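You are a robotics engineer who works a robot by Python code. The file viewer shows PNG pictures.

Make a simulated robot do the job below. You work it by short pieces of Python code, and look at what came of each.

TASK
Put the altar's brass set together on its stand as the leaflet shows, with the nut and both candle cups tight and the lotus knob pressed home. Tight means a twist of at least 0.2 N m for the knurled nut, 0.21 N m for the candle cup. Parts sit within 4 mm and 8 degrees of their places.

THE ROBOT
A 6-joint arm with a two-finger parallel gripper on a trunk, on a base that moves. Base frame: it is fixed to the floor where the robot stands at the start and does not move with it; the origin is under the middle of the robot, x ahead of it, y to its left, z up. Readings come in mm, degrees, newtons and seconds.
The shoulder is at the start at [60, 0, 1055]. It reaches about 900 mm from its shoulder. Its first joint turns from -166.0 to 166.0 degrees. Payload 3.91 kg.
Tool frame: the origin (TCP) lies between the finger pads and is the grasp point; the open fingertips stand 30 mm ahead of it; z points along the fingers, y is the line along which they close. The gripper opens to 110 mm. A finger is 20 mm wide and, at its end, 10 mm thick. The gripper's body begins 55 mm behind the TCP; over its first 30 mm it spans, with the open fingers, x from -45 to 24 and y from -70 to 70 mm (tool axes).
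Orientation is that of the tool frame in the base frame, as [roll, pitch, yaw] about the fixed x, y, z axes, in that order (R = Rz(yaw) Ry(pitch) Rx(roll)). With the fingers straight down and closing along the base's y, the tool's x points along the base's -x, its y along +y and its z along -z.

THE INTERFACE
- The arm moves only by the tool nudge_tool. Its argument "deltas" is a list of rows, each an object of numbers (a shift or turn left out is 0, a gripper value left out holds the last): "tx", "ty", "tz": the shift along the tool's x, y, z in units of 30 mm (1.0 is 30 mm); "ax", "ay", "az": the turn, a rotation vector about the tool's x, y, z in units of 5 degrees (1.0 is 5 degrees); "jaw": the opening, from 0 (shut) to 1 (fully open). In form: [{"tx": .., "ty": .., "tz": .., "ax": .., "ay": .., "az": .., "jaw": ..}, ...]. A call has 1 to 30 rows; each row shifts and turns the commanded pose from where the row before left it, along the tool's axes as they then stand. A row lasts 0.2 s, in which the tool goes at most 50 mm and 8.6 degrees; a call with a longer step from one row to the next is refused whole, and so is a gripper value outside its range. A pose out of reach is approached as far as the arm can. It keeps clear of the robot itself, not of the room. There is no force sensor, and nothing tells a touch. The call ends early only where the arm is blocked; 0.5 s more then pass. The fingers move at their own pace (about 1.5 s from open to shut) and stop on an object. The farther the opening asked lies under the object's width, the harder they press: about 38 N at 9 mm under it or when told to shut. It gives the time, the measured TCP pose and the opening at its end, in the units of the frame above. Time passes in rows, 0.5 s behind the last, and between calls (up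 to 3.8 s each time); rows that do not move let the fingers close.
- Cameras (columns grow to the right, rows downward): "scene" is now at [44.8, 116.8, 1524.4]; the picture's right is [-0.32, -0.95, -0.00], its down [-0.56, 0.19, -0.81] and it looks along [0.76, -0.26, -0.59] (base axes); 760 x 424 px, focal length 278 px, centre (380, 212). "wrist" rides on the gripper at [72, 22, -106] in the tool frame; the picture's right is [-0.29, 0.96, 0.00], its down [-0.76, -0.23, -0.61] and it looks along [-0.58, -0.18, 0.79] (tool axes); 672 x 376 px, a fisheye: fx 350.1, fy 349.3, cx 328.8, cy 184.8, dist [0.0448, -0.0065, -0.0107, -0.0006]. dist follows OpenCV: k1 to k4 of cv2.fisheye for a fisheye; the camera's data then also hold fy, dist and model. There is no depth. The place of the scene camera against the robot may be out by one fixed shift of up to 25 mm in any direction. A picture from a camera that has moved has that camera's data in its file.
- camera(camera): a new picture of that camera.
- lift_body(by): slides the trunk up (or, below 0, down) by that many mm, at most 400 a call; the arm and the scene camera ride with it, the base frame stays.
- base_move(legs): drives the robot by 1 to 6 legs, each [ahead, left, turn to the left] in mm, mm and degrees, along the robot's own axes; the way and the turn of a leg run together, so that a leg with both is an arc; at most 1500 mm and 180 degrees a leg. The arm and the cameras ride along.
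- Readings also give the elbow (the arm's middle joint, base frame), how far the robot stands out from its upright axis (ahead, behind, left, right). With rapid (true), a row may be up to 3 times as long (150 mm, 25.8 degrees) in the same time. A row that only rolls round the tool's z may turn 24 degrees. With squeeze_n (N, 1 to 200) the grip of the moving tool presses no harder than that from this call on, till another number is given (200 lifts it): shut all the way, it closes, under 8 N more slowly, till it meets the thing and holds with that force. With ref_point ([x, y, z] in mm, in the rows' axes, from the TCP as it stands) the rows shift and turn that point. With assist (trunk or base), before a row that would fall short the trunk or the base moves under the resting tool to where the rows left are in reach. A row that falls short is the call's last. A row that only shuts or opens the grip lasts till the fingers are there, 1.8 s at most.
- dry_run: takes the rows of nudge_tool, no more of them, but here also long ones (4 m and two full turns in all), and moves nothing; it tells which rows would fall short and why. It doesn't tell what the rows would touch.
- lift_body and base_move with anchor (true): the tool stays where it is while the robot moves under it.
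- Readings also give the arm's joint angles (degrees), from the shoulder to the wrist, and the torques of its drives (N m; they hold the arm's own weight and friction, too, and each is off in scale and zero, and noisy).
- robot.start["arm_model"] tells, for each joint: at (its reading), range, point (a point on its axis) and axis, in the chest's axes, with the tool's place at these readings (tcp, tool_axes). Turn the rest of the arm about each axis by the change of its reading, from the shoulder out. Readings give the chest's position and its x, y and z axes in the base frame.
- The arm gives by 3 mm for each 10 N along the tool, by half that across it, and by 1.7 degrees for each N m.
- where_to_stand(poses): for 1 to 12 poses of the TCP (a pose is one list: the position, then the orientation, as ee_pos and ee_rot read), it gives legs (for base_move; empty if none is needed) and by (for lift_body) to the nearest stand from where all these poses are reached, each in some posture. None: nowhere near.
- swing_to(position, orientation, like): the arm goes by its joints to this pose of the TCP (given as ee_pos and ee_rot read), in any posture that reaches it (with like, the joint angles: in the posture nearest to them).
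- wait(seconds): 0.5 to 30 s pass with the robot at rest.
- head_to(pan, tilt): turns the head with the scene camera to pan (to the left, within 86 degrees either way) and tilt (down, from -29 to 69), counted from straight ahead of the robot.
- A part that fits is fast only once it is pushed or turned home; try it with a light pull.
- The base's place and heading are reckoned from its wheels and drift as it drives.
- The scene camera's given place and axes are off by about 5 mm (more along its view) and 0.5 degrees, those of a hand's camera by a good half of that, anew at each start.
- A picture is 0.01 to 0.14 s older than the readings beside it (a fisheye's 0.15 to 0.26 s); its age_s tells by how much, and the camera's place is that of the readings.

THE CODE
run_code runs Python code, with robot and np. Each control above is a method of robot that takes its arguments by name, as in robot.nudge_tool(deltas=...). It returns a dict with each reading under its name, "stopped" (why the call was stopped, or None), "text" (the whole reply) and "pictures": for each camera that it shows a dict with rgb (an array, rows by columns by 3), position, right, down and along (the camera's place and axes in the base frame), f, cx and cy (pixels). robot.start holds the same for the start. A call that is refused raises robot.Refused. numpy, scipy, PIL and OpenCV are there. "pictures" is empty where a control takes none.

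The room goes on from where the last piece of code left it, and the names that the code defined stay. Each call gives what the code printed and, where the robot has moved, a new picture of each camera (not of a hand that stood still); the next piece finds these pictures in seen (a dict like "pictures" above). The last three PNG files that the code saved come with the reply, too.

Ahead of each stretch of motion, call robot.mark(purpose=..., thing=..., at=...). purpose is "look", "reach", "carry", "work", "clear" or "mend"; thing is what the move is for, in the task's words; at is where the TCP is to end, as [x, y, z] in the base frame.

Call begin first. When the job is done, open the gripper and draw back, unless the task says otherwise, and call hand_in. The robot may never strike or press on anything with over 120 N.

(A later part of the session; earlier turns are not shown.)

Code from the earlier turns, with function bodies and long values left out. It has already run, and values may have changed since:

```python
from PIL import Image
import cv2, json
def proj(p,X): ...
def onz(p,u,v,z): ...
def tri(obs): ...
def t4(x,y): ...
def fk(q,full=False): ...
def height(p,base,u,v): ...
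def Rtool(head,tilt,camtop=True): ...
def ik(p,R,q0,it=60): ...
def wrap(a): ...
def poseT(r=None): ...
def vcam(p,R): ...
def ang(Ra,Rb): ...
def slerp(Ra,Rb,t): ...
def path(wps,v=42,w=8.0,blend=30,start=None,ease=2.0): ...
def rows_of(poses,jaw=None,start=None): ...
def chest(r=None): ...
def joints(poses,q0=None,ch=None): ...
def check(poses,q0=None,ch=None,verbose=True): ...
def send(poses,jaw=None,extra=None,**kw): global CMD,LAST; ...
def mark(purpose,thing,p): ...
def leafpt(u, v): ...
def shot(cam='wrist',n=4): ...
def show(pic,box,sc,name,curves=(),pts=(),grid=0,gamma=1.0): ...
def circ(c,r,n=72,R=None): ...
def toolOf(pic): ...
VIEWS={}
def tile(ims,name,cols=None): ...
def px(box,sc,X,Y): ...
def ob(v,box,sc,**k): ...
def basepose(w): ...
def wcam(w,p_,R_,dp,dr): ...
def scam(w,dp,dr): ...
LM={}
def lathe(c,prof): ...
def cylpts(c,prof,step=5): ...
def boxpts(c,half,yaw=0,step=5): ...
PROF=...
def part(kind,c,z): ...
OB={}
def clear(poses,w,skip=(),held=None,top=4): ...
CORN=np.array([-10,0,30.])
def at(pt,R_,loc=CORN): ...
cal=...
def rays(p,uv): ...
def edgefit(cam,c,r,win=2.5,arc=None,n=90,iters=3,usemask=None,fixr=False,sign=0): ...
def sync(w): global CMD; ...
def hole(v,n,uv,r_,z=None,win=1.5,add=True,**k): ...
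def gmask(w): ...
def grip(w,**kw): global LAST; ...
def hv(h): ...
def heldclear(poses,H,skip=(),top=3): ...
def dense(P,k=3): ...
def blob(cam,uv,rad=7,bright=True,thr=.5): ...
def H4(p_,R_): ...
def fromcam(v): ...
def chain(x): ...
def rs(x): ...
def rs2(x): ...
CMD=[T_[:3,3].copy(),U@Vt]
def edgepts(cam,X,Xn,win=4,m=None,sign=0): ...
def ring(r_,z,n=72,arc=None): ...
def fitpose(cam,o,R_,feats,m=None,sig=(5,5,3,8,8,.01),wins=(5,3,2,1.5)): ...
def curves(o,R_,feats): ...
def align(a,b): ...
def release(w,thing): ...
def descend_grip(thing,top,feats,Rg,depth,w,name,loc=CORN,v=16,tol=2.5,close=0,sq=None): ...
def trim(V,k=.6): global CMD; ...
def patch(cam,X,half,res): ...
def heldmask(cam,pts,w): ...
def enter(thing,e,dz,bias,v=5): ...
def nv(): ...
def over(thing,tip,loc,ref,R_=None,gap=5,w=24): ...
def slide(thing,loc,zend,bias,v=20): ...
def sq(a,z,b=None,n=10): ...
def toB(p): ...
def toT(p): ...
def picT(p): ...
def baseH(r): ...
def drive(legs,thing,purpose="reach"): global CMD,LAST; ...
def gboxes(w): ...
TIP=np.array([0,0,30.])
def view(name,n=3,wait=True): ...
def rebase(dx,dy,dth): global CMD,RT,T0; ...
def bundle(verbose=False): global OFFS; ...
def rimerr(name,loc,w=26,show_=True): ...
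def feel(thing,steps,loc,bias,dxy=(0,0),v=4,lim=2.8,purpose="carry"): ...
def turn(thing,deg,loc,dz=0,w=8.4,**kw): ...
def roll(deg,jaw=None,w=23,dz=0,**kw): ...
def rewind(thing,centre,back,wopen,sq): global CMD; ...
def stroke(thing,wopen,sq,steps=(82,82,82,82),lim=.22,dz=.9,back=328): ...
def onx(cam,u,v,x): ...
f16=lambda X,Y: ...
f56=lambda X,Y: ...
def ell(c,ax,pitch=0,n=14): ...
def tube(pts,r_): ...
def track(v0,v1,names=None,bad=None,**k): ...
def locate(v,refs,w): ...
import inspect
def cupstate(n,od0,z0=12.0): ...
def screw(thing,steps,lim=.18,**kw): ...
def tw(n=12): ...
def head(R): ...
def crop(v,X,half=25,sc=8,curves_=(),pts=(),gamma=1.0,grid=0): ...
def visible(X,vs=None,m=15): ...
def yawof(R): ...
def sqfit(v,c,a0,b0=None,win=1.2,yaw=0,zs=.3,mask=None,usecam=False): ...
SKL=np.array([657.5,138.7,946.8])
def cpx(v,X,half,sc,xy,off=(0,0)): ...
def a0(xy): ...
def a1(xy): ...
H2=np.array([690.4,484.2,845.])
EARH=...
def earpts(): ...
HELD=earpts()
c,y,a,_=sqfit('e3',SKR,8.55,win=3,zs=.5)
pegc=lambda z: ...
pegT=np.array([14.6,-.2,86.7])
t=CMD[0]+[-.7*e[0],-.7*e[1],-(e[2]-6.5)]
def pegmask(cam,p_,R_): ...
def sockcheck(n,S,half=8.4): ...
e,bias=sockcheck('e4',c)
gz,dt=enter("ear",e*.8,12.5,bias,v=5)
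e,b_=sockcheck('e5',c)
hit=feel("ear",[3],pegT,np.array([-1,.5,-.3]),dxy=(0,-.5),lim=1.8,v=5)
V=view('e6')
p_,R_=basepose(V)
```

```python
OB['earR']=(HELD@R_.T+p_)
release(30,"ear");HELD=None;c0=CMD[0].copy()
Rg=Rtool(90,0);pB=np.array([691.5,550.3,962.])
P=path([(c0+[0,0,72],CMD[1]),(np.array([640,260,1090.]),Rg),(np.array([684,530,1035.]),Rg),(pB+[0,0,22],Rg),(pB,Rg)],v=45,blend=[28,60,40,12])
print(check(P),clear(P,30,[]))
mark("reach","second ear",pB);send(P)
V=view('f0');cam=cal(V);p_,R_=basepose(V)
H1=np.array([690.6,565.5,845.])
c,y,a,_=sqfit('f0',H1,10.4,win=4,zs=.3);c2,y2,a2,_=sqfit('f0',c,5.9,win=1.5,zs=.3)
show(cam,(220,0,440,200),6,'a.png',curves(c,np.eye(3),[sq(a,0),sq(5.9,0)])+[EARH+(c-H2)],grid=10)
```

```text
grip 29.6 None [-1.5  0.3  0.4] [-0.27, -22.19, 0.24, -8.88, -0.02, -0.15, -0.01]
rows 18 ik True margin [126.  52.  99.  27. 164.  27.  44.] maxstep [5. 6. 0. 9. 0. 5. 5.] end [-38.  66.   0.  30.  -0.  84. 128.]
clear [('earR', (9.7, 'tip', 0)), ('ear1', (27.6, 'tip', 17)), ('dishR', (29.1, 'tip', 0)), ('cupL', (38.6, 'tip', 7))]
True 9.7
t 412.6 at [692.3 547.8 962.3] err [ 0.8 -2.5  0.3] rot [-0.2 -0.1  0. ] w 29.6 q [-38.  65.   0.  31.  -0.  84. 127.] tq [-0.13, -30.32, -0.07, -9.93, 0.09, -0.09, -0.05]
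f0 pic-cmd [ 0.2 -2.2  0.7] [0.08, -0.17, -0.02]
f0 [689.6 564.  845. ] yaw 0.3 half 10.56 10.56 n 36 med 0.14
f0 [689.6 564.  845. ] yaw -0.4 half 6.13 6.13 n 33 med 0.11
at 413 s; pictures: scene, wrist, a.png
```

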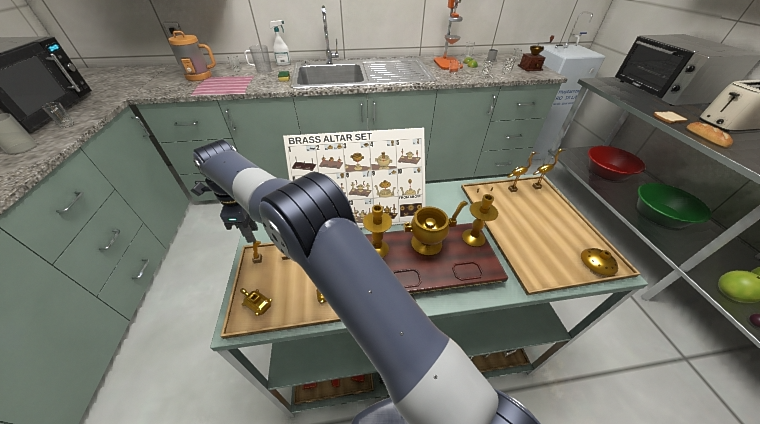

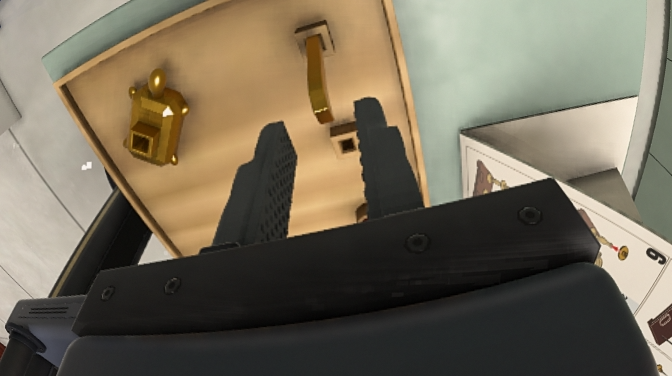

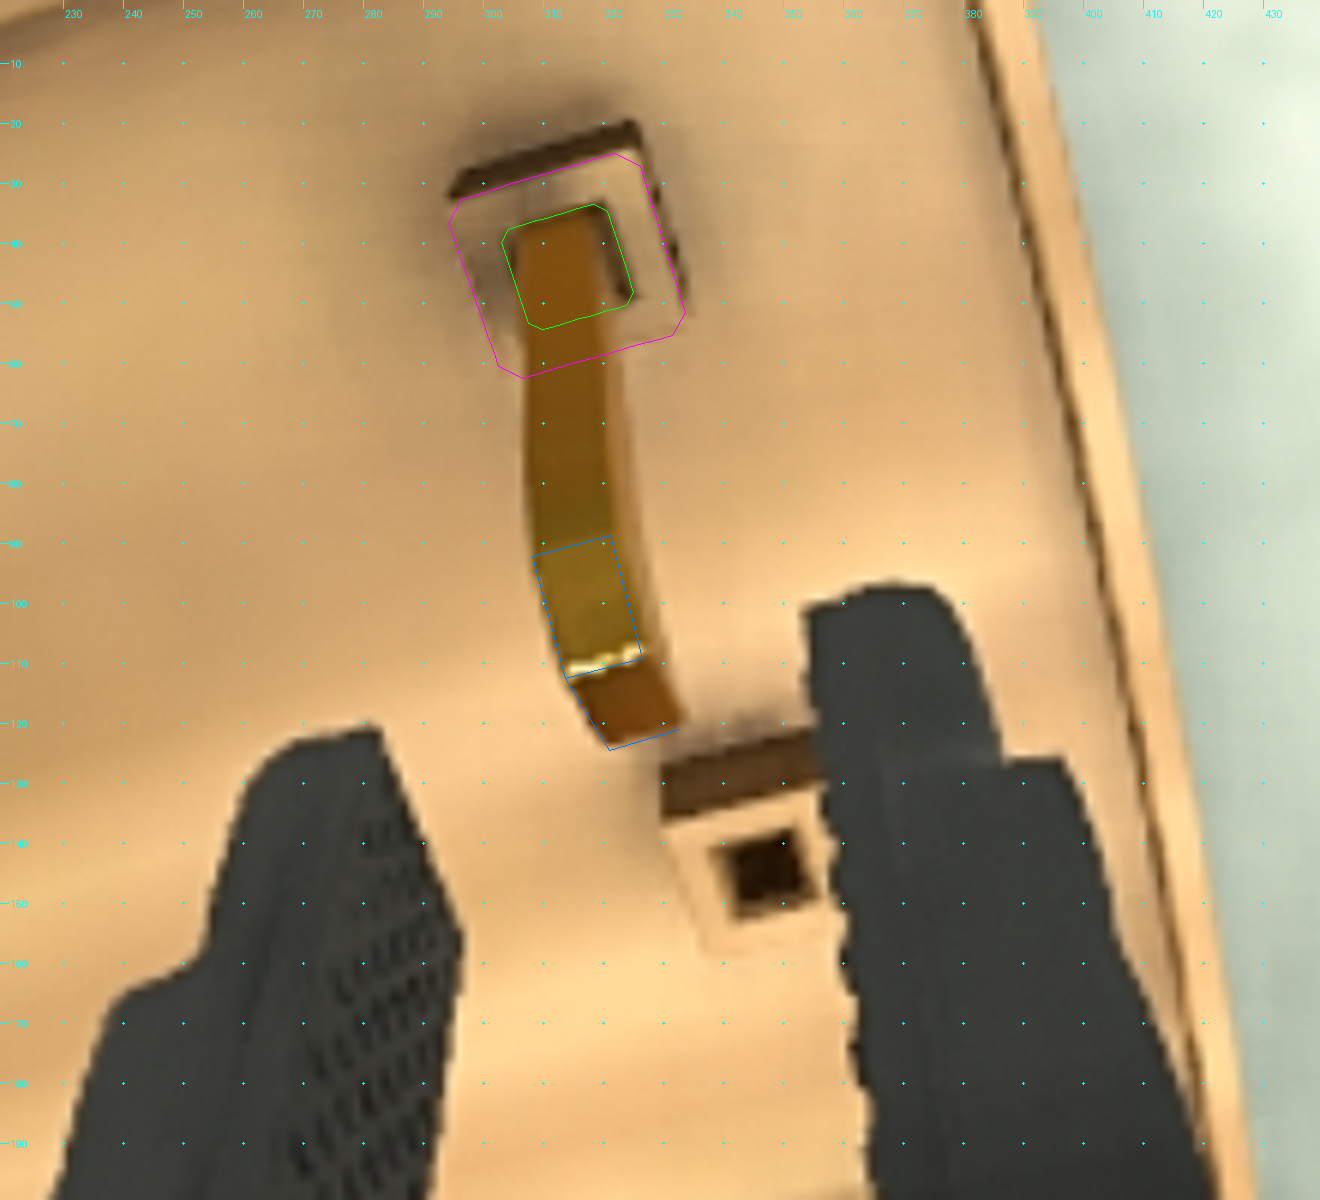

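```python
H1=c.copy();print(p_-CMD[0])
g=np.array([H1[0]+.3,H1[1]-14.6+.6,915.])
P=path([(g+[0,0,18],Rg),(g,Rg)],v=18,blend=8);assert check(P)
mark("reach","second ear",g);send(P)
V=view('f1');cam=cal(V);p_,R_=basepose(V)
c,y,a,_=sqfit('f1',H1,10.6,win=3,zs=.3);c2,y2,a2,_=sqfit('f1',c,6,win=1.5,zs=.3)
hT=R_.T@((c+c2)/2-p_);print('holder in tool',hT)
if abs(hT[1])<1.3 and abs(hT[0]-14.6)<3:
    grip(0,squeeze_n=32)
    V=view('f2');cam=cal(V);p_,R_=basepose(V)
    c,y,a,_=sqfit('f2',H1,10.6,win=3,zs=.3);c2,y2,a2,_=sqfit('f2',c,6,win=1.5,zs=.3)
    hT=R_.T@((c+c2)/2-p_);print('holder in tool',hT)
show(cam,(270,20,380,200),6,'a.png',curves(c,np.eye(3),[sq(a,0),sq(6,0)]),grid=10)
```

```text
[ 0.5 -2.3  0.5]
rows 5 ik True margin [126.  50.  99.  28. 164.  31.  44.] maxstep [0. 1. 0. 1. 0. 2. 0.] end [-38.  68.   0.  34.   0.  78. 128.]
t 414.5 at [689.8 551.3 913.5] err [-0.1  1.3 -1.5] rot [-0.2 -0.1  0. ] w 29.6 q [-38.  68.   0.  34.  -0.  78. 128.] tq [-0.23, -30.41, 0.02, -10.03, 0.03, -0.14, -0.02]
f1 pic-cmd [-0.8  1.1 -1.7] [-0.07, -0.22, 0.07]
f1 [690.1 564.4 845. ] yaw 0.7 half 10.75 10.75 n 35 med 0.47
f1 [689.6 564.6 845. ] yaw -1.0 half 6.06 6.06 n 33 med 0.14
holder in tool [13.5  0.1 68.6]
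grip 7.5 None [ 1.2  1.8 -0.5] [0.3, -29.66, -0.05, -9.62, 0.06, -0.16, -0.1]
f2 pic-cmd [0.3 1.5 0.7] [-0.29, 0.04, 0.05]
f2 [690.3 564.5 845. ] yaw 0.7 half 10.56 10.56 n 35 med 0.15
f2 [690.3 564.6 845. ] yaw -0.5 half 6.11 6.11 n 32 med 0.08
holder in tool [13.3 -0.3 70. ]
at 417 s; pictures: scene, wrist, a.png
```

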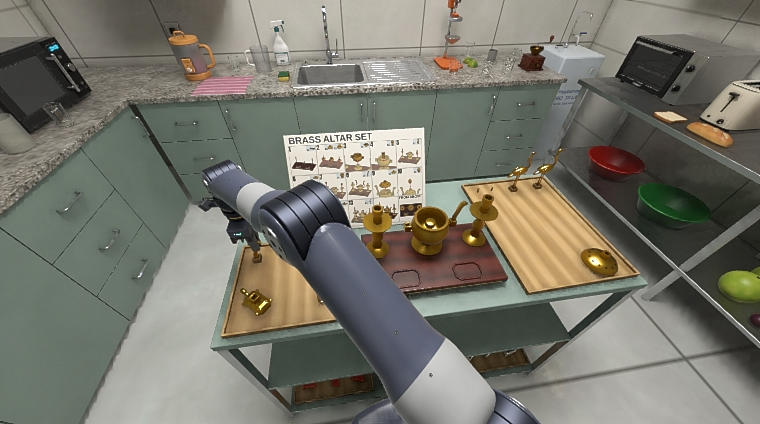

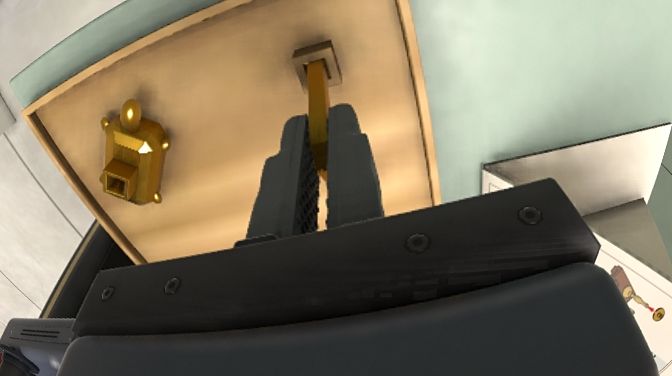

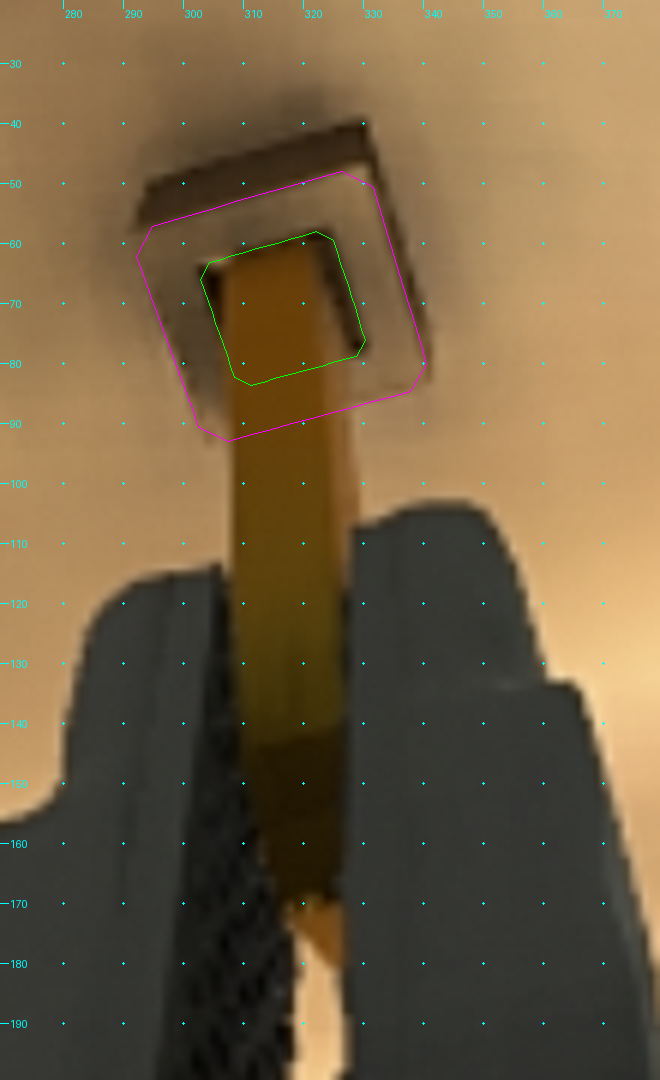

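```python
pegT=np.array([13.5,-.2,86.7]);HELD=earpts()+[-1.1,0,0];OB.pop('ear1')
R1=Rtool(269.8,0);pA=at(SKL+[0,0,22],R1,pegT);print(pA)
c0=CMD[0].copy()
P1=path([(c0+[0,0,45],CMD[1]),(c0+[-10,-15,100],Rtool(103,0)),(np.array([620,390,1075.]),Rtool(170,0)),(np.array([580,230,1085.]),Rtool(238,0)),(np.r_[pA[0]-22,pA[1]+2,1088.],R1),(pA+[0,0,14],R1),(pA,R1)],v=40,w=14,blend=[15,40,60,50,25,10])
P=P1;print(check(P),clear(P,8,[]),heldclear(P,HELD,['hold1']))
print([(np.round(p-c0).tolist(),round(head(R))) for p,R in P[:5]])
mark("carry","second ear",pA);send(P,rapid=True)
e,bias=sockcheck('f3',SKL)
```

```text
[ 657.3  152.2 1055.5]
rows 18 ik True margin [126.  51.  99.  29. 164.  29.  44.] maxstep [ 4.  6.  0.  8.  0.  3. 18.] end [ -0.  32.   0.  74.   0.  74. -90.]
clear [('cupL', (44.4, 'tip', 17)), ('dishL', (57.0, 'tip', 17)), ('rodL', (61.4, 'tip', 17)), ('tray', (66.6, 'tip', 0))]
held [('bowl', (15.2, 17)), ('dishL', (36.6, 14)), ('cupL', (46.1, 14))]
True 44.4 15.2
[([0.0, 0.0, 10.0], 90), ([-0.0, -0.0, 38.0], 90), ([-6.0, -8.0, 75.0], 97), ([-16.0, -30.0, 104.0], 109), ([-28.0, -58.0, 118.0], 123)]
t 421.7 at [ 656.2  154.8 1055.6] err [-1.2  2.6  0.1] rot [-0.1 -0.2  0. ] w 7.5 q [ -1.  31.   0.  75.  -0.  74. -89.] tq [-0.57, -19.27, -0.36, -9.32, -0.05, -0.14, 0.0]
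f3 pic-cmd [-1.9  1.6 -1. ] [-0.26, -0.09, -0.22]
f3 [657.  137.5 946.8] yaw 0.2 half 7.12 7.12 n 28 med 0.11
f3 [657.  137.5 946.8] yaw -0.0 half 7.09 7.09 n 30 med 0.07
e [-0.9  3.  21.5] e inner [-0.9  3.  21.5] bias [-1.5  2.  -0.5]
at 422 s; pictures: scene, wrist, a.png
```

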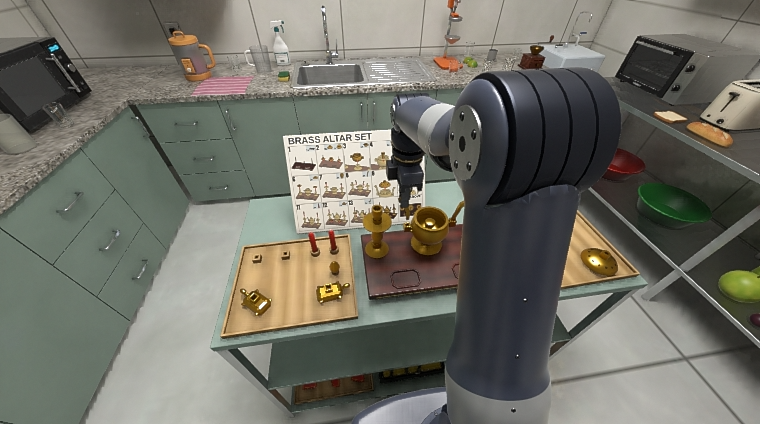

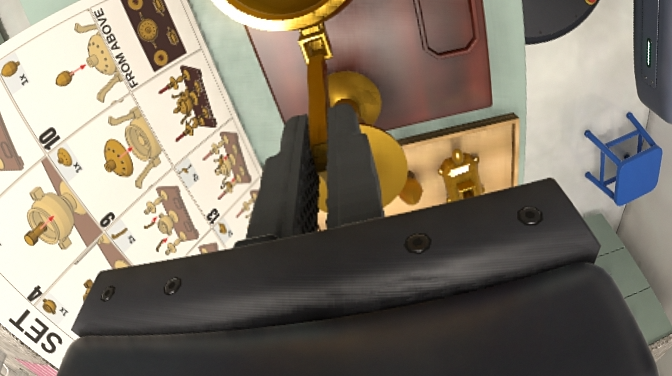

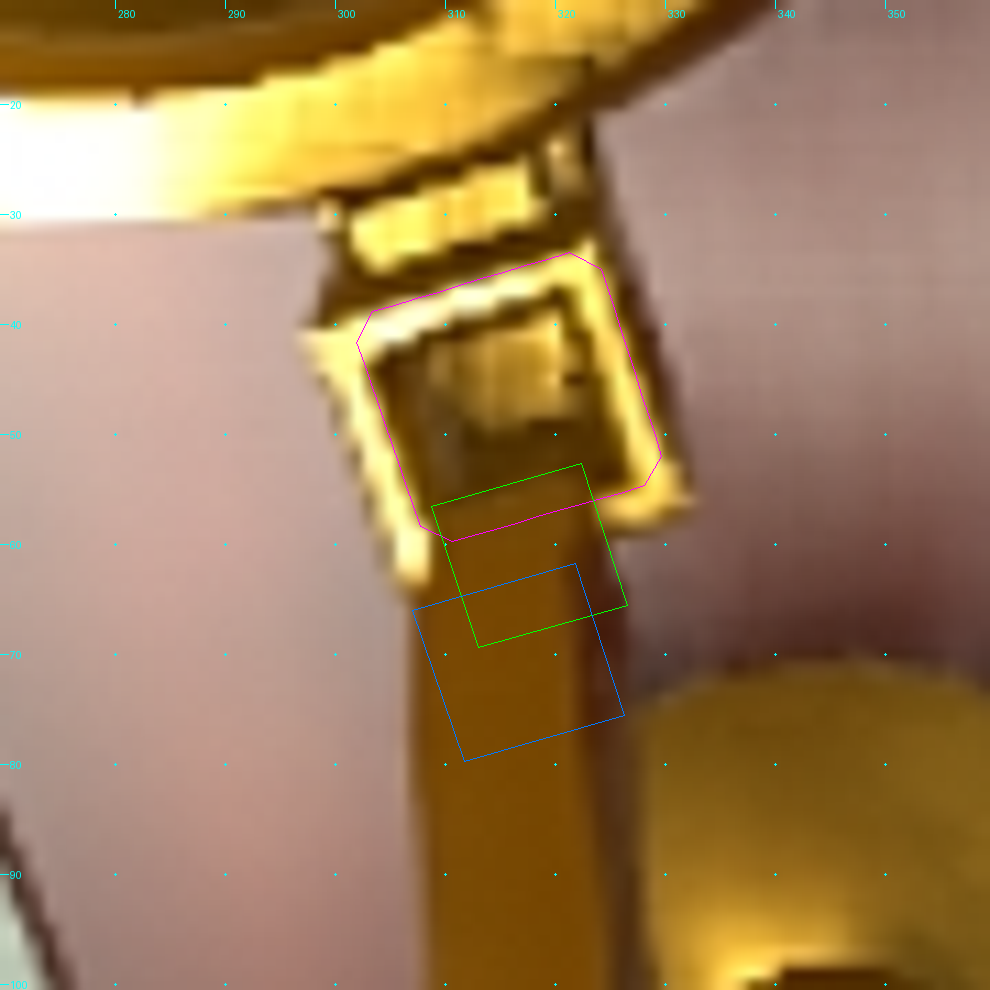

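```python
src=inspect.getsource(sqfit).replace("usecam=False","usecam=False,sign=0").replace("edgepts(cam,X,Xn,w,mask)","edgepts(cam,X,Xn,w,mask,sign)")
exec(src)
def sockcheck(n,S,half=8.5,inner=6.4,new=True,hw=(4,4)):
    V=view(n) if new else VIEWS[n];cam=cal(V);p_,R_=basepose(V);m=pegmask(cam,p_,R_)
    c,y,a,_=sqfit(n,S,half,win=3,zs=.3,mask=m,sign=-1)
    try: c2,y2,a2,_=sqfit(n,c,inner,win=2,zs=.3,mask=m,sign=1)
    except Exception: c2=c
    e=p_+R_@pegT-c;print('e',e,'e inner',p_+R_@pegT-c2,'bias',p_-CMD[0])
    pegc=lambda z:np.array([[pegT[0]+dx*hw[0],pegT[1]+dy*hw[1],z] for dx,dy in [(1,1),(1,-1),(-1,-1),(-1,1),(1,1)]])@R_.T+p_
    u=proj(cam,c)[0];show(cam,(u[0]-45,u[1]-35,u[0]+45,u[1]+55),11,'a.png',curves(c,np.eye(3),[sq(a,0)])+[pegc(pegT[2]),pegc(pegT[2]-17)],grid=10)
    return e,p_-CMD[0]
e,bias=sockcheck('f3',SKL,new=False)
t=CMD[0]+[-.65*e[0],-.65*e[1],-(e[2]-6)]
mark("carry","second ear",t);send(path([(t+[0,0,6],CMD[1]),(t,CMD[1])],v=12,blend=4))
e,bias=sockcheck('f4',SKL)
```

```text
f3 [657.9 138.4 946.8] yaw 0.9 half 8.05 8.05 n 30 med 0.14
f3 [657.9 138.5 946.8] yaw 1.6 half 6.26 6.26 n 27 med 0.08
e [-1.8  2.1 21.5] e inner [-1.8  2.  21.5] bias [-1.5  2.  -0.5]
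t 423.3 at [ 655.7  152.5 1040.9] err [-2.8  1.7  0.9] rot [-0.1 -0.1  0. ] w 7.5 q [ -0.  32.   0.  76.  -0.  72. -90.] tq [-0.45, -20.46, -0.22, -9.06, 0.01, -0.15, -0.04]
f4 pic-cmd [-1.8  0.4  0.7] [-0.14, -0.13, -0.21]
f4 [657.4 138.8 946.8] yaw 0.8 half 7.99 7.99 n 26 med 0.10
f4 [657.3 138.9 946.8] yaw 2.5 half 6.28 6.28 n 23 med 0.17
e [-0.8 -0.6  7.4] e inner [-0.7 -0.6  7.4] bias [-2.3  1.1  0.9]
at 424 s; pictures: scene, wrist, a.png
```

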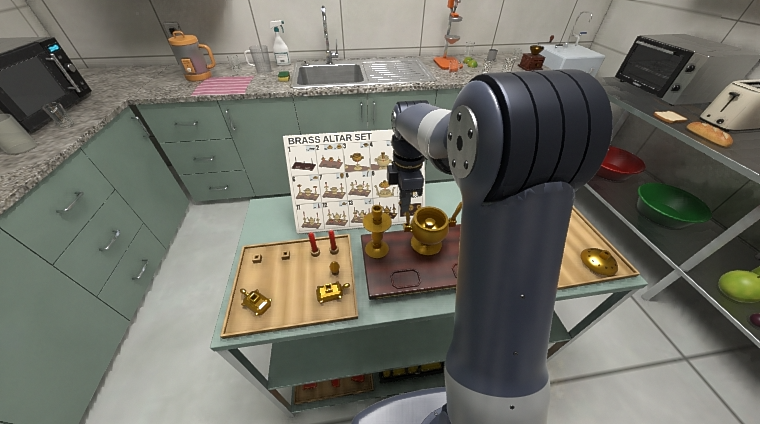

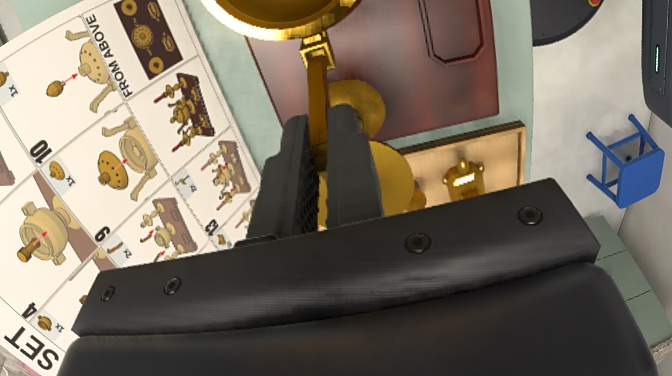

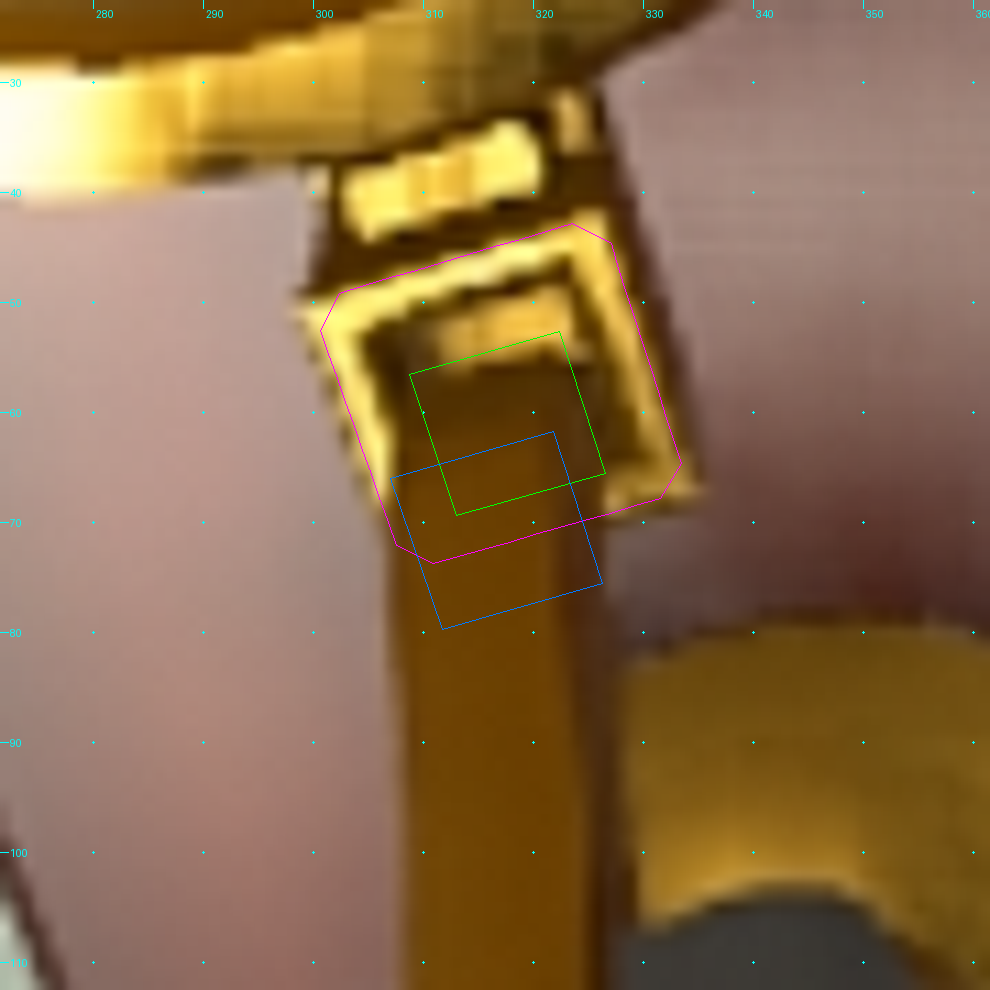

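```python
gz,dt=enter("second ear",np.array([-.7,-.1,0]),14,bias,v=5)
if gz<2 and dt[3]<2.5:
    hit=feel("second ear",[9,3.5],pegT,bias,lim=2.2,v=5);print(hit)
e,b_=sockcheck('f5',SKL)
```

```text
t 425.7 at [ 657.3  152.1 1025.6] err [-1.9  1.2 -0.4] rot [ 0.3 -0.3 -0.2] w 7.5 q [ -0.  33.   0.  77.   0.  70. -90.] tq [1.78, -20.45, 0.13, -8.12, -0.5, -0.14, -0.07]
give [ 0.4  0.1 -1.3] dtq [ 2.  -0.2  0.1  1.2 -0.5 -0.1 -0.1]
t 426.6 at [ 658.1  152.8 1018.1] err [-1.1  1.9  1.1] rot [ 0.2 -0.2 -0.3] w 7.5 q [ -0.  34.   0.  77.   0.  68. -90.] tq [0.74, -19.94, 0.0, -9.06, -0.46, -0.21, 0.02]
   point [658.5 139.6 931.4] give [1.2 0.8 0.2] dtq [-1.   0.5 -0.1 -0.9  0.  -0.1  0.1]
t 427.1 at [ 658.9  151.9 1016.1] err [-0.4  1.   2.6] rot [ 0.2 -0.3 -0.3] w 7.5 q [ -0.  34.   0.  78.   0.  68. -90.] tq [0.11, -15.9, -0.13, -6.19, -0.43, -0.31, -0.02]
   point [659.4 138.7 929.4] give [ 2.  -0.1  1.7] dtq [-1.7  4.5 -0.3  1.9  0.1 -0.2  0.1]
True
f5 pic-cmd [-2.9 -0.1  2.4] [-0.04, -0.16, -0.11]
f5 [657.3 137.5 946.8] yaw 0.2 half 7.90 7.90 n 19 med 0.14
f5 [657.3 139.2 946.8] yaw -16.6 half 7.53 7.53 n 11 med 0.25
e [  0.8   0.3 -17.6] e inner [  0.8  -1.3 -17.6] bias [-1.6  0.5  2.5]
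at 428 s; pictures: scene, wrist, a.png
```

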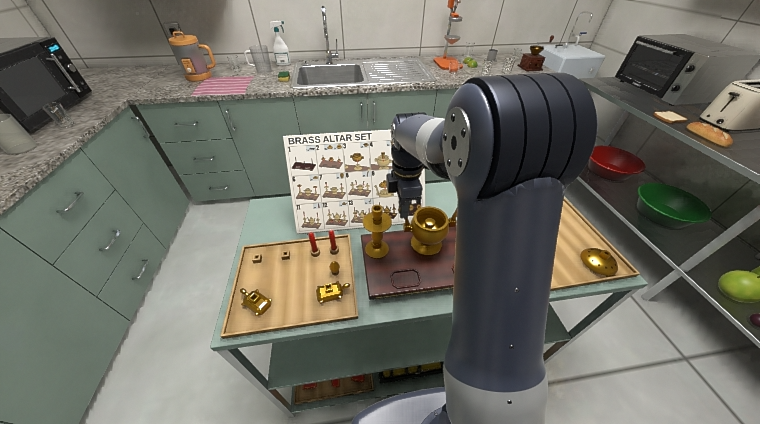

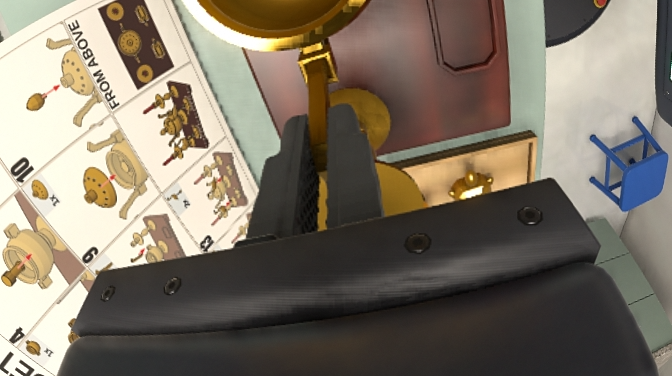

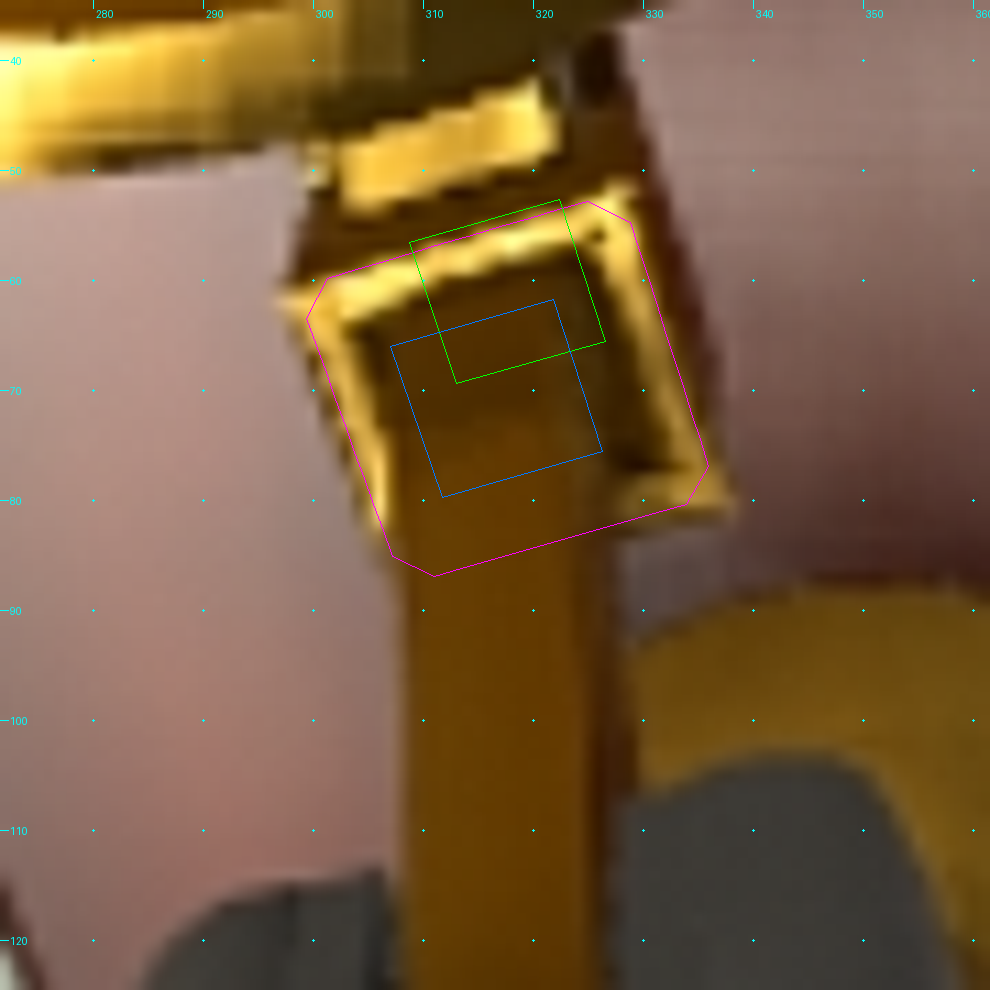

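```python
OB['earL']=(HELD@basepose(VIEWS['f5'])[1].T+basepose(VIEWS['f5'])[0])
print(LM['lid'],LM['knob'],PROF.get('lid'),PROF.get('knob'))
vl=visible(LM['lid']-[0,0,20]);print(vl);vk=visible(LM['knob']-[0,0,15]);print(vk)
vl=sorted(vl,key=lambda x:x[1])[:6]
tile([crop(v,LM['lid']-[0,0,20],min(150,int(70*350/d)),300/min(150,int(70*350/d))) for v,d in vl],'a.png',3)
vk=sorted(vk,key=lambda x:x[1])[:6]
tile([crop(v,LM['knob']-[0,0,22],int(35*350/d),300/int(35*350/d)) for v,d in vk],'b.png',3)
c_=cal(VIEWS['f5']);im=Image.fromarray(c_['rgb']).crop((0,0,220,260)).rotate(-115,resample=Image.BICUBIC,expand=True);im.resize((im.width*5,im.height*5),Image.BICUBIC).save('c.png')
```

```text
[ 533.9 -409.7  874.3] [615.3 344.9 875.1] [(48, 0), (46, 15), (12, 32), (12, 47), (0, 47)] [(8, 0), (8, 12), (14, 25), (0, 47)]
[('W2', 393)]
[('F', 384), ('G', 350), ('H', 361), ('I', 355), ('J', 240), ('M', 574), ('N', 547), ('R', 418), ('v1', 386), ('n0', 328), ('n1', 297), ('n5', 370), ('n5b', 370), ('n6', 371), ('n7', 371), ('n8', 370), ('v2', 370), ('v3', 370), ('s2', 368), ('v5', 256), ('s5', 548), ('v6', 546), ('d2', 540), ('v8', 519), ('d5', 347), ('d6', 314), ('ca0', 194), ('ca1', 153), ('ca2', 367), ('ca3', 351), ('ca4', 346), ('ca7', 325), ('ca8', 323), ('ca9', 323), ('ca10', 324), ('cb0', 281), ('cb1', 249), ('cb5', 544), ('cb6', 544), ('cb7', 543), ('cb8', 542)]
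at 428 s; pictures: a.png, b.png, c.png
```

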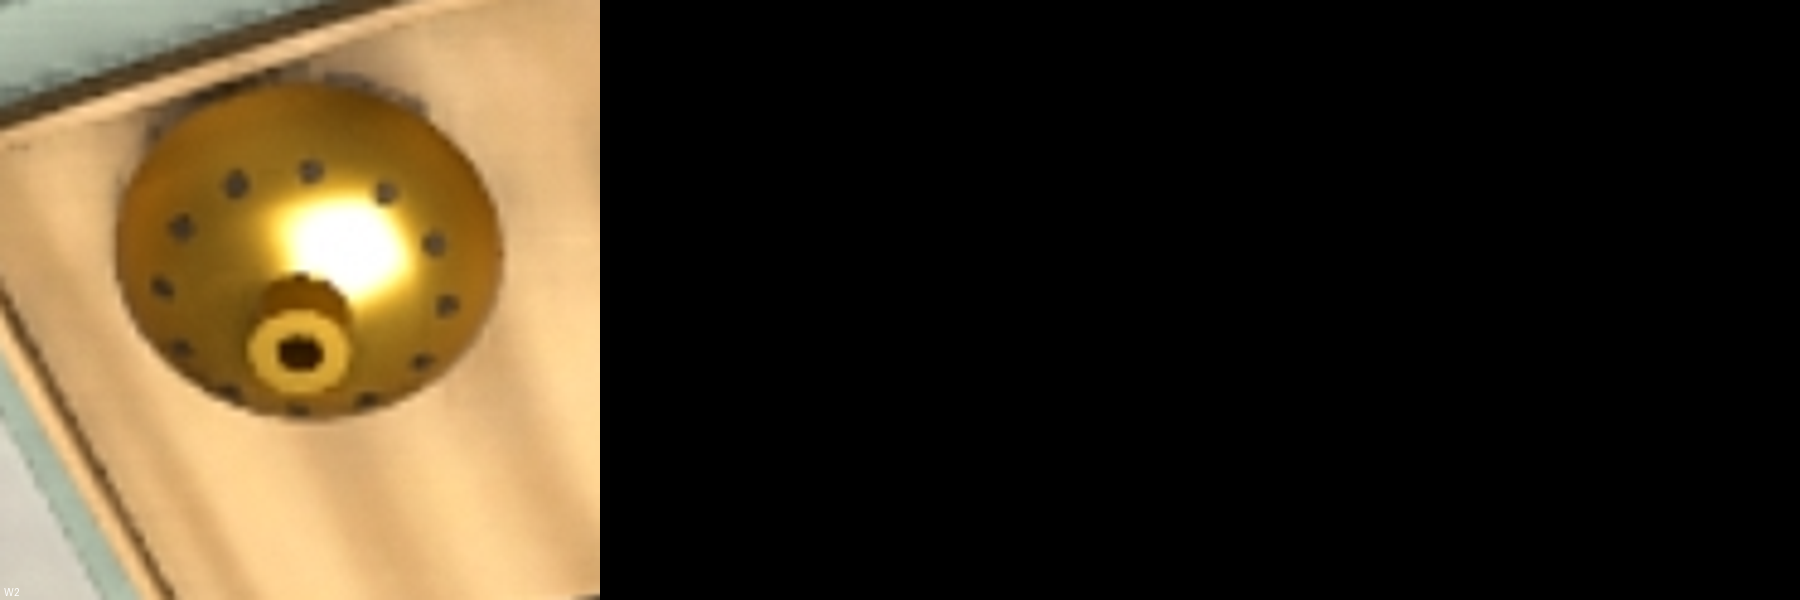

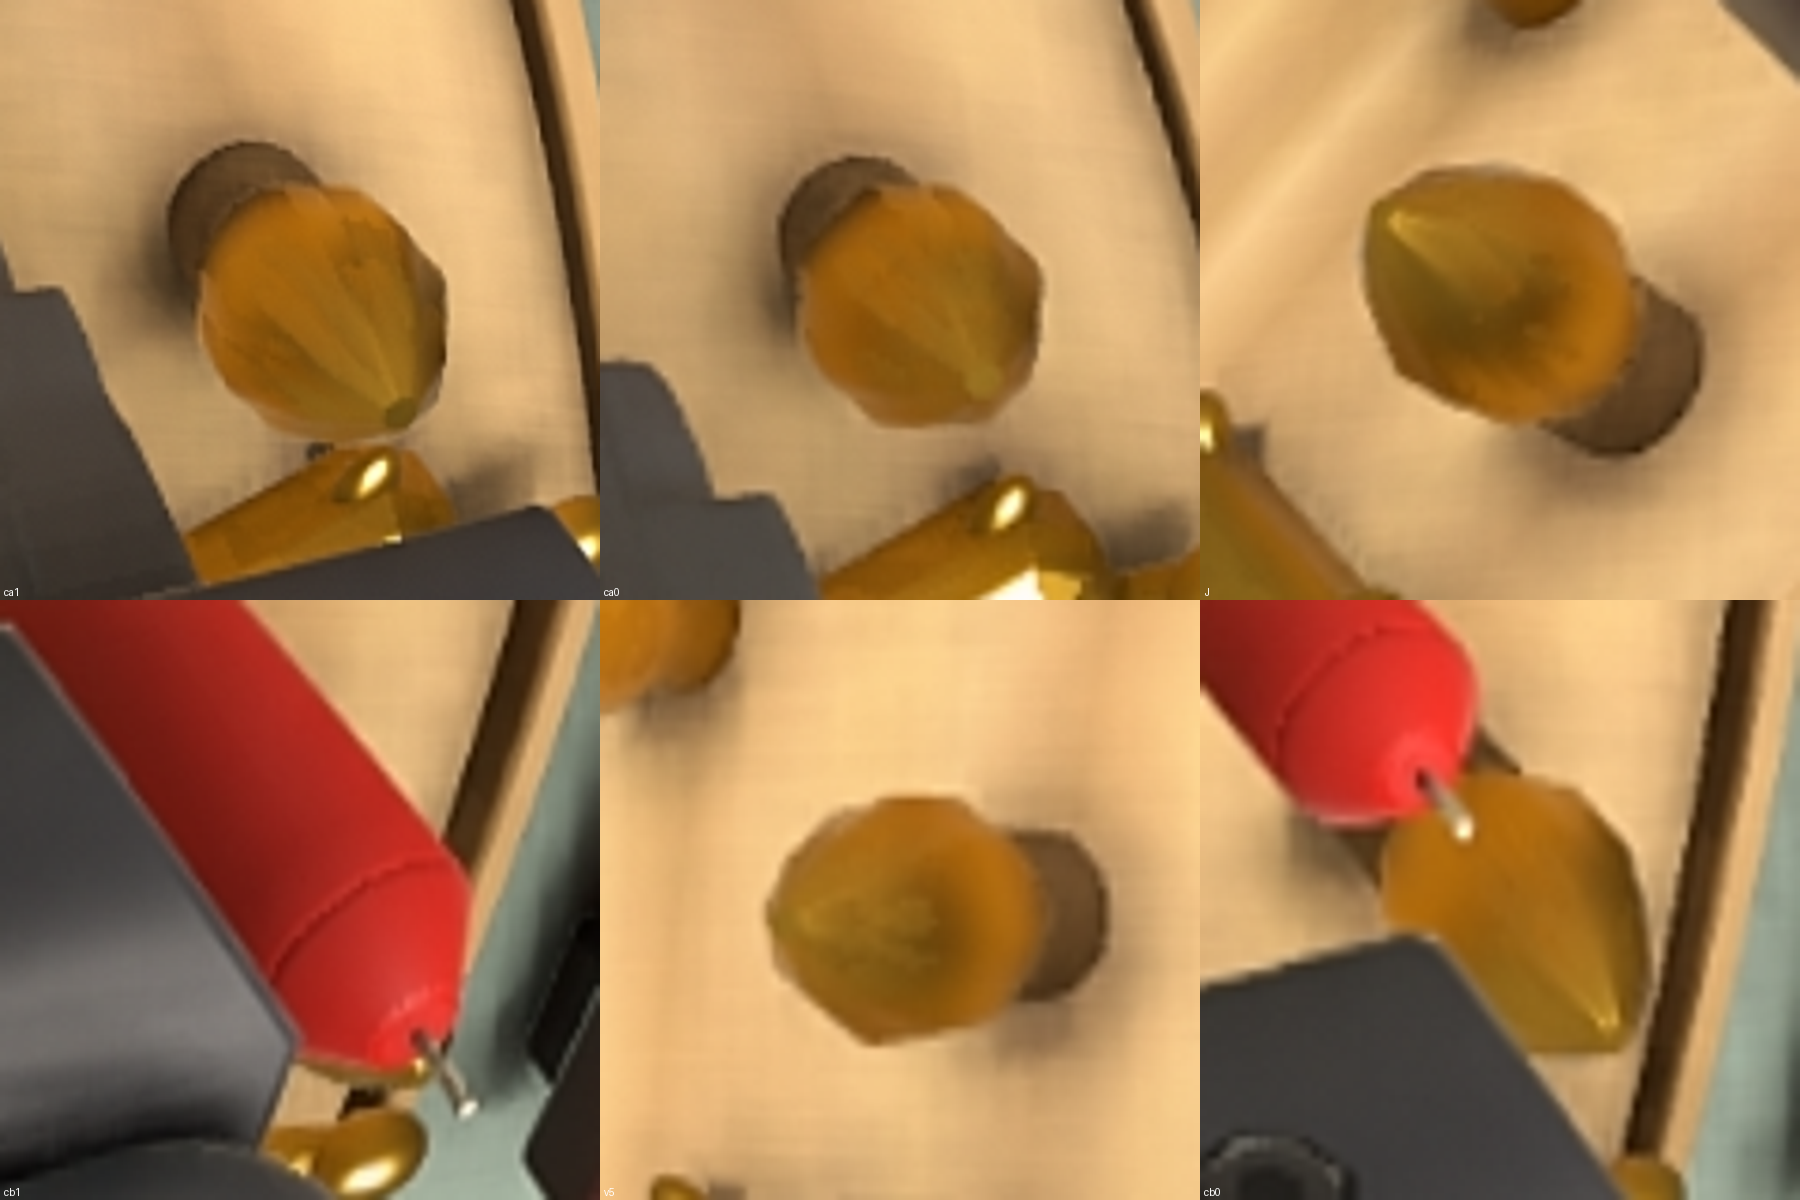

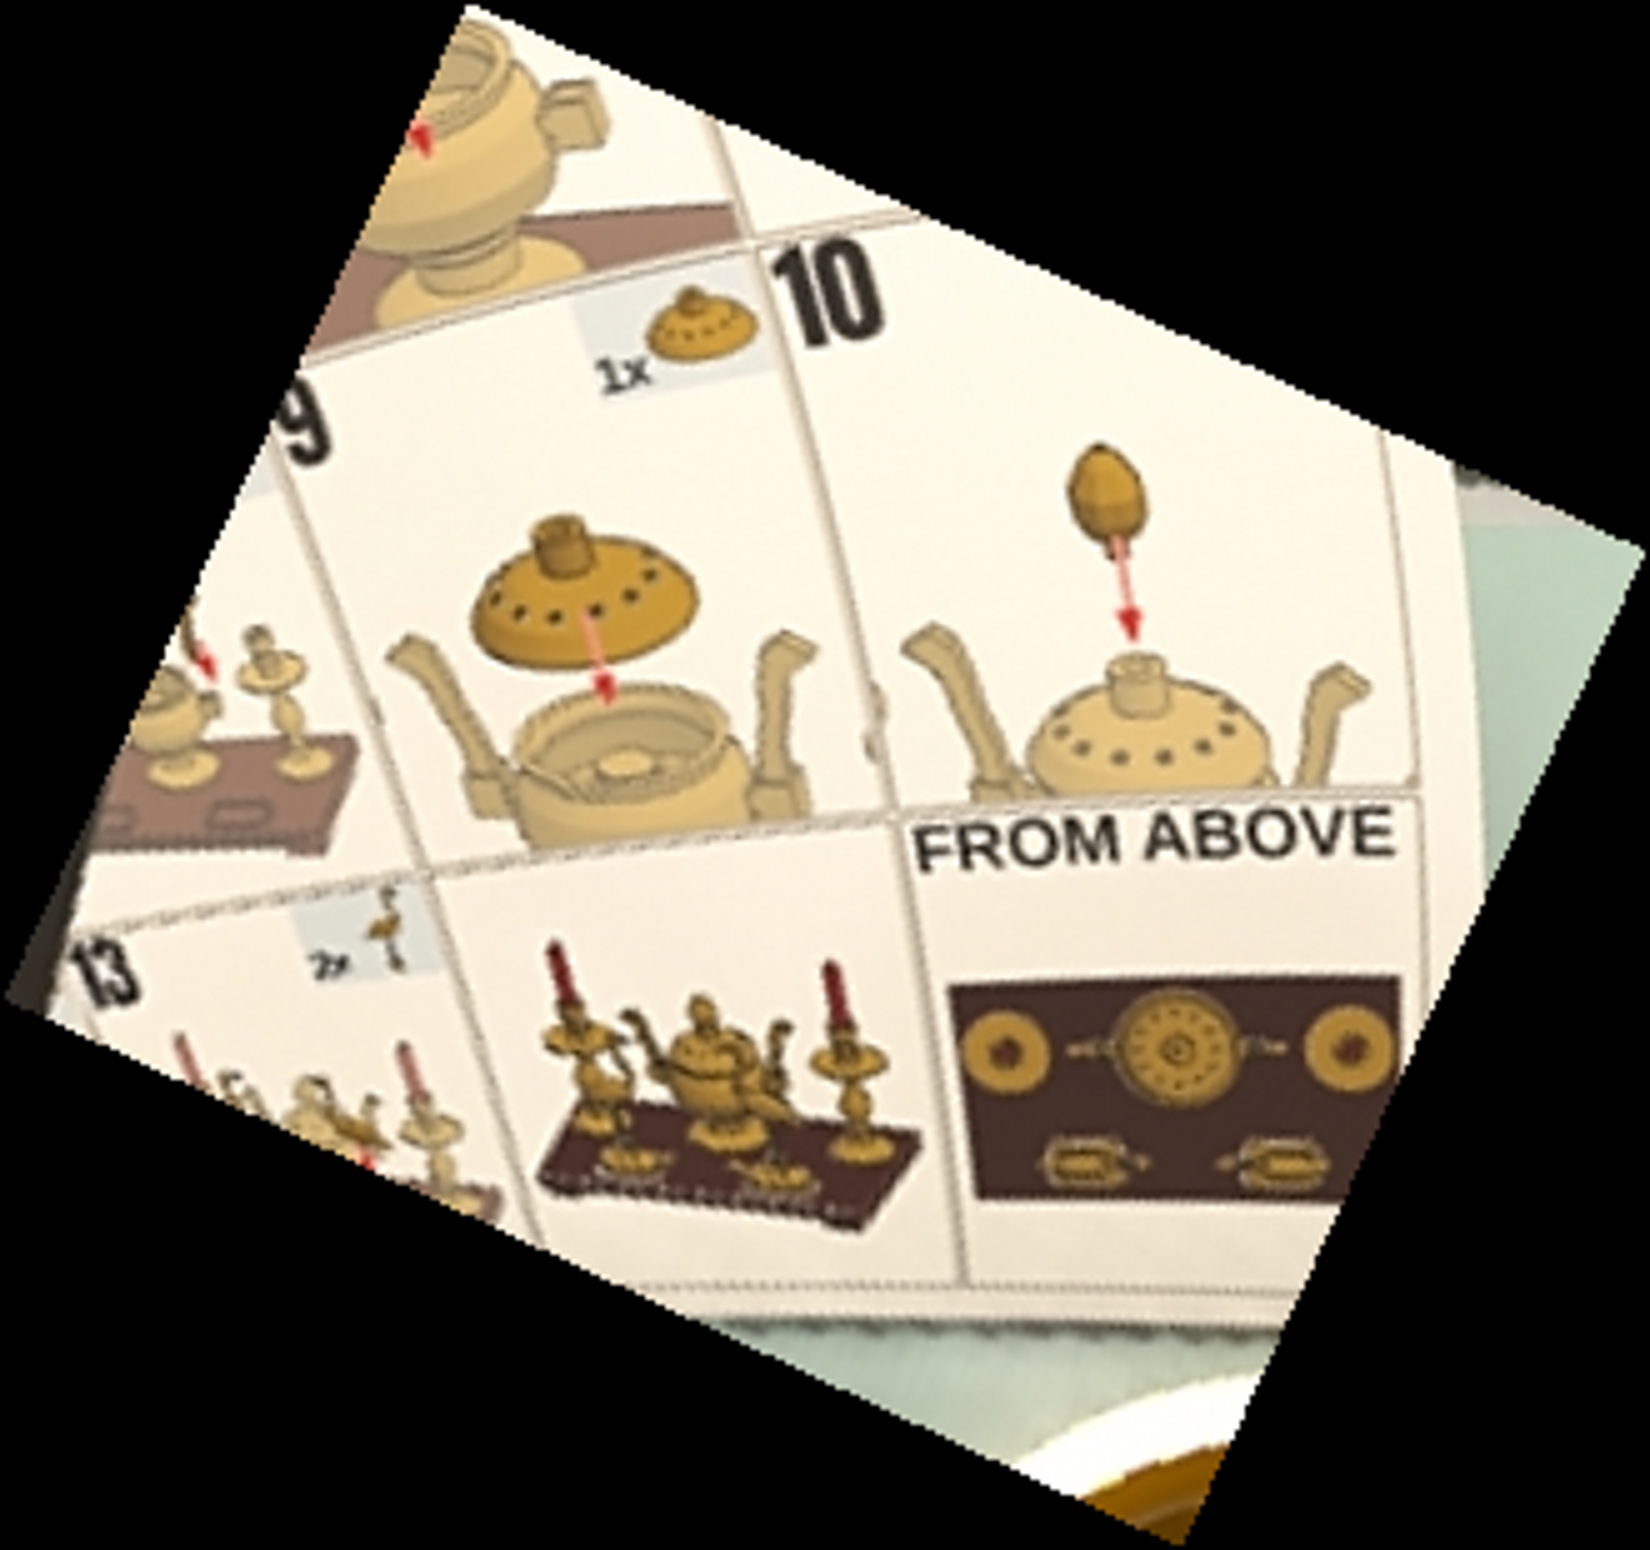

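```python
release(30,"second ear");HELD=None;c0=CMD[0].copy()
Rg=Rtool(283,12);top=LM['lid'].copy()
pB=at(top+[0,0,30],Rg,CORN)
P=path([(c0+[0,0,74],CMD[1]),(np.array([590,-120,1085.]),Rtool(276,5)),(pB+[-8,40,75],Rg),(pB+[0,0,22],Rg),(pB,Rg)],v=45,blend=[28,60,40,12])
print(check(P),clear(P,44,['earL']),clear(P[:4],30,[]))
```

```text
grip 30.1 None [-1.1  0.5 -0.2] [-0.34, -20.62, -0.1, -8.32, 0.01, -0.11, -0.01]
rows 18 ik True margin [108.  55.  99.  39. 159.  36.  14.] maxstep [5. 6. 0. 6. 1. 5. 6.] end [  56.   63.    0.   41.   -5.   65. -158.]
clear [('lid', (30.3, 'tip', 17)), ('dishL', (33.1, 'tip', 0)), ('cupR', (36.1, 'tip', 7)), ('bowl', (40.3, 'tip', 0))]
clear [('earL', (9.4, 'tip', 0)), ('dishL', (31.8, 'tip', 0)), ('bowl', (39.3, 'tip', 0)), ('cupL', (46.3, 'fing', 0))]
True 30.3 9.4
at 428 s; pictures: scene, wrist
```

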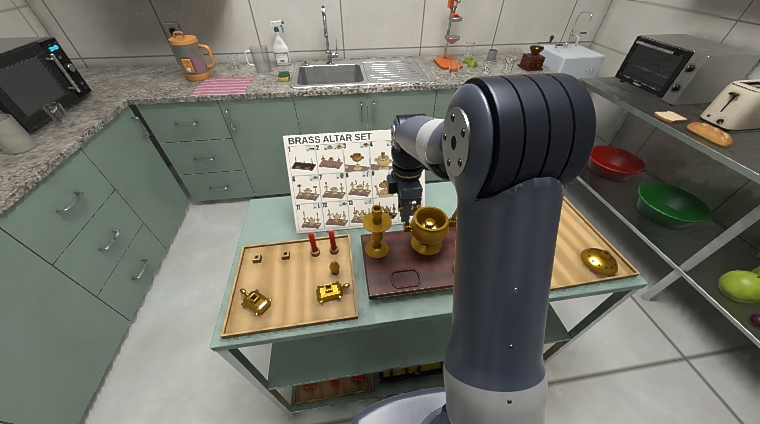

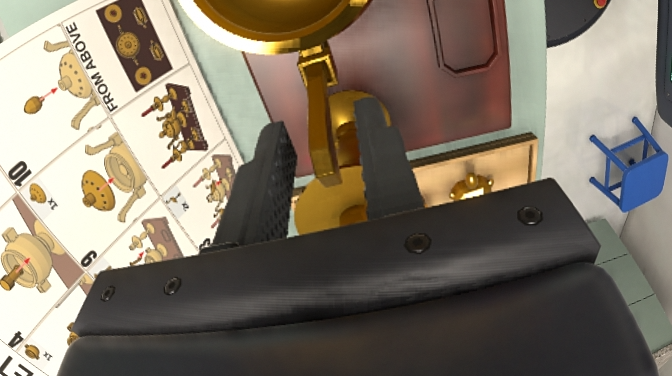

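```python
pB=at(top+[0,0,32],Rg,TIP)
P=path([(c0+[0,0,74],CMD[1]),(np.array([590,-120,1085.]),Rtool(276,5)),(pB+[-8,40,75],Rg),(pB+[0,0,22],Rg),(pB,Rg)],v=45,blend=[28,60,40,12])
assert check(P)
mark("reach","lid",pB);send(P,jaw={8:44})
V=view('l0');cam=cal(V);p_,R_=basepose(V)
for z in (872,874,876): print(z,edgefit(cam,np.r_[top[:2],z],11.8,3),edgefit(cam,np.r_[top[:2],z],5.2,2.5))
show(cam,(180,0,480,260),5,'a.png',[circ(top,12),circ(top,5),circ(np.r_[top[:2],838],48)],grid=20)
```

```text
rows 18 ik True margin [108.  57.  99.  42. 159.  36.  15.] maxstep [5. 6. 0. 6. 1. 5. 6.] end [  56.   61.    0.   45.   -5.   63. -157.]
t 433.2 at [ 529.3 -404.1  934.1] err [-3.2 -0.5 -1.5] rot [ 0.  -0.1 -0.1] w 43.8 q [  56.   61.    0.   45.   -5.   63. -157.] tq [-0.79, -28.33, -0.21, -9.96, -0.08, -0.26, -0.01]
l0 pic-cmd [-3.3 -0.9  0.9] [0.03, 0.01, -0.19]
872 (array([ 534.2, -408.3,  872. ]), 11.25, 0.09, 90) (array([ 534.3, -408.4,  872. ]), 5.33, 0.11, 90)
874 (array([ 534. , -408.8,  874. ]), 11.13, 0.1, 90) (array([ 534.1, -408.9,  874. ]), 5.27, 0.11, 90)
876 (array([ 533.8, -409.3,  876. ]), 11.0, 0.09, 90) (array([ 533.9, -409.4,  876. ]), 5.22, 0.11, 90)
at 434 s; pictures: scene, wrist, a.png
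```

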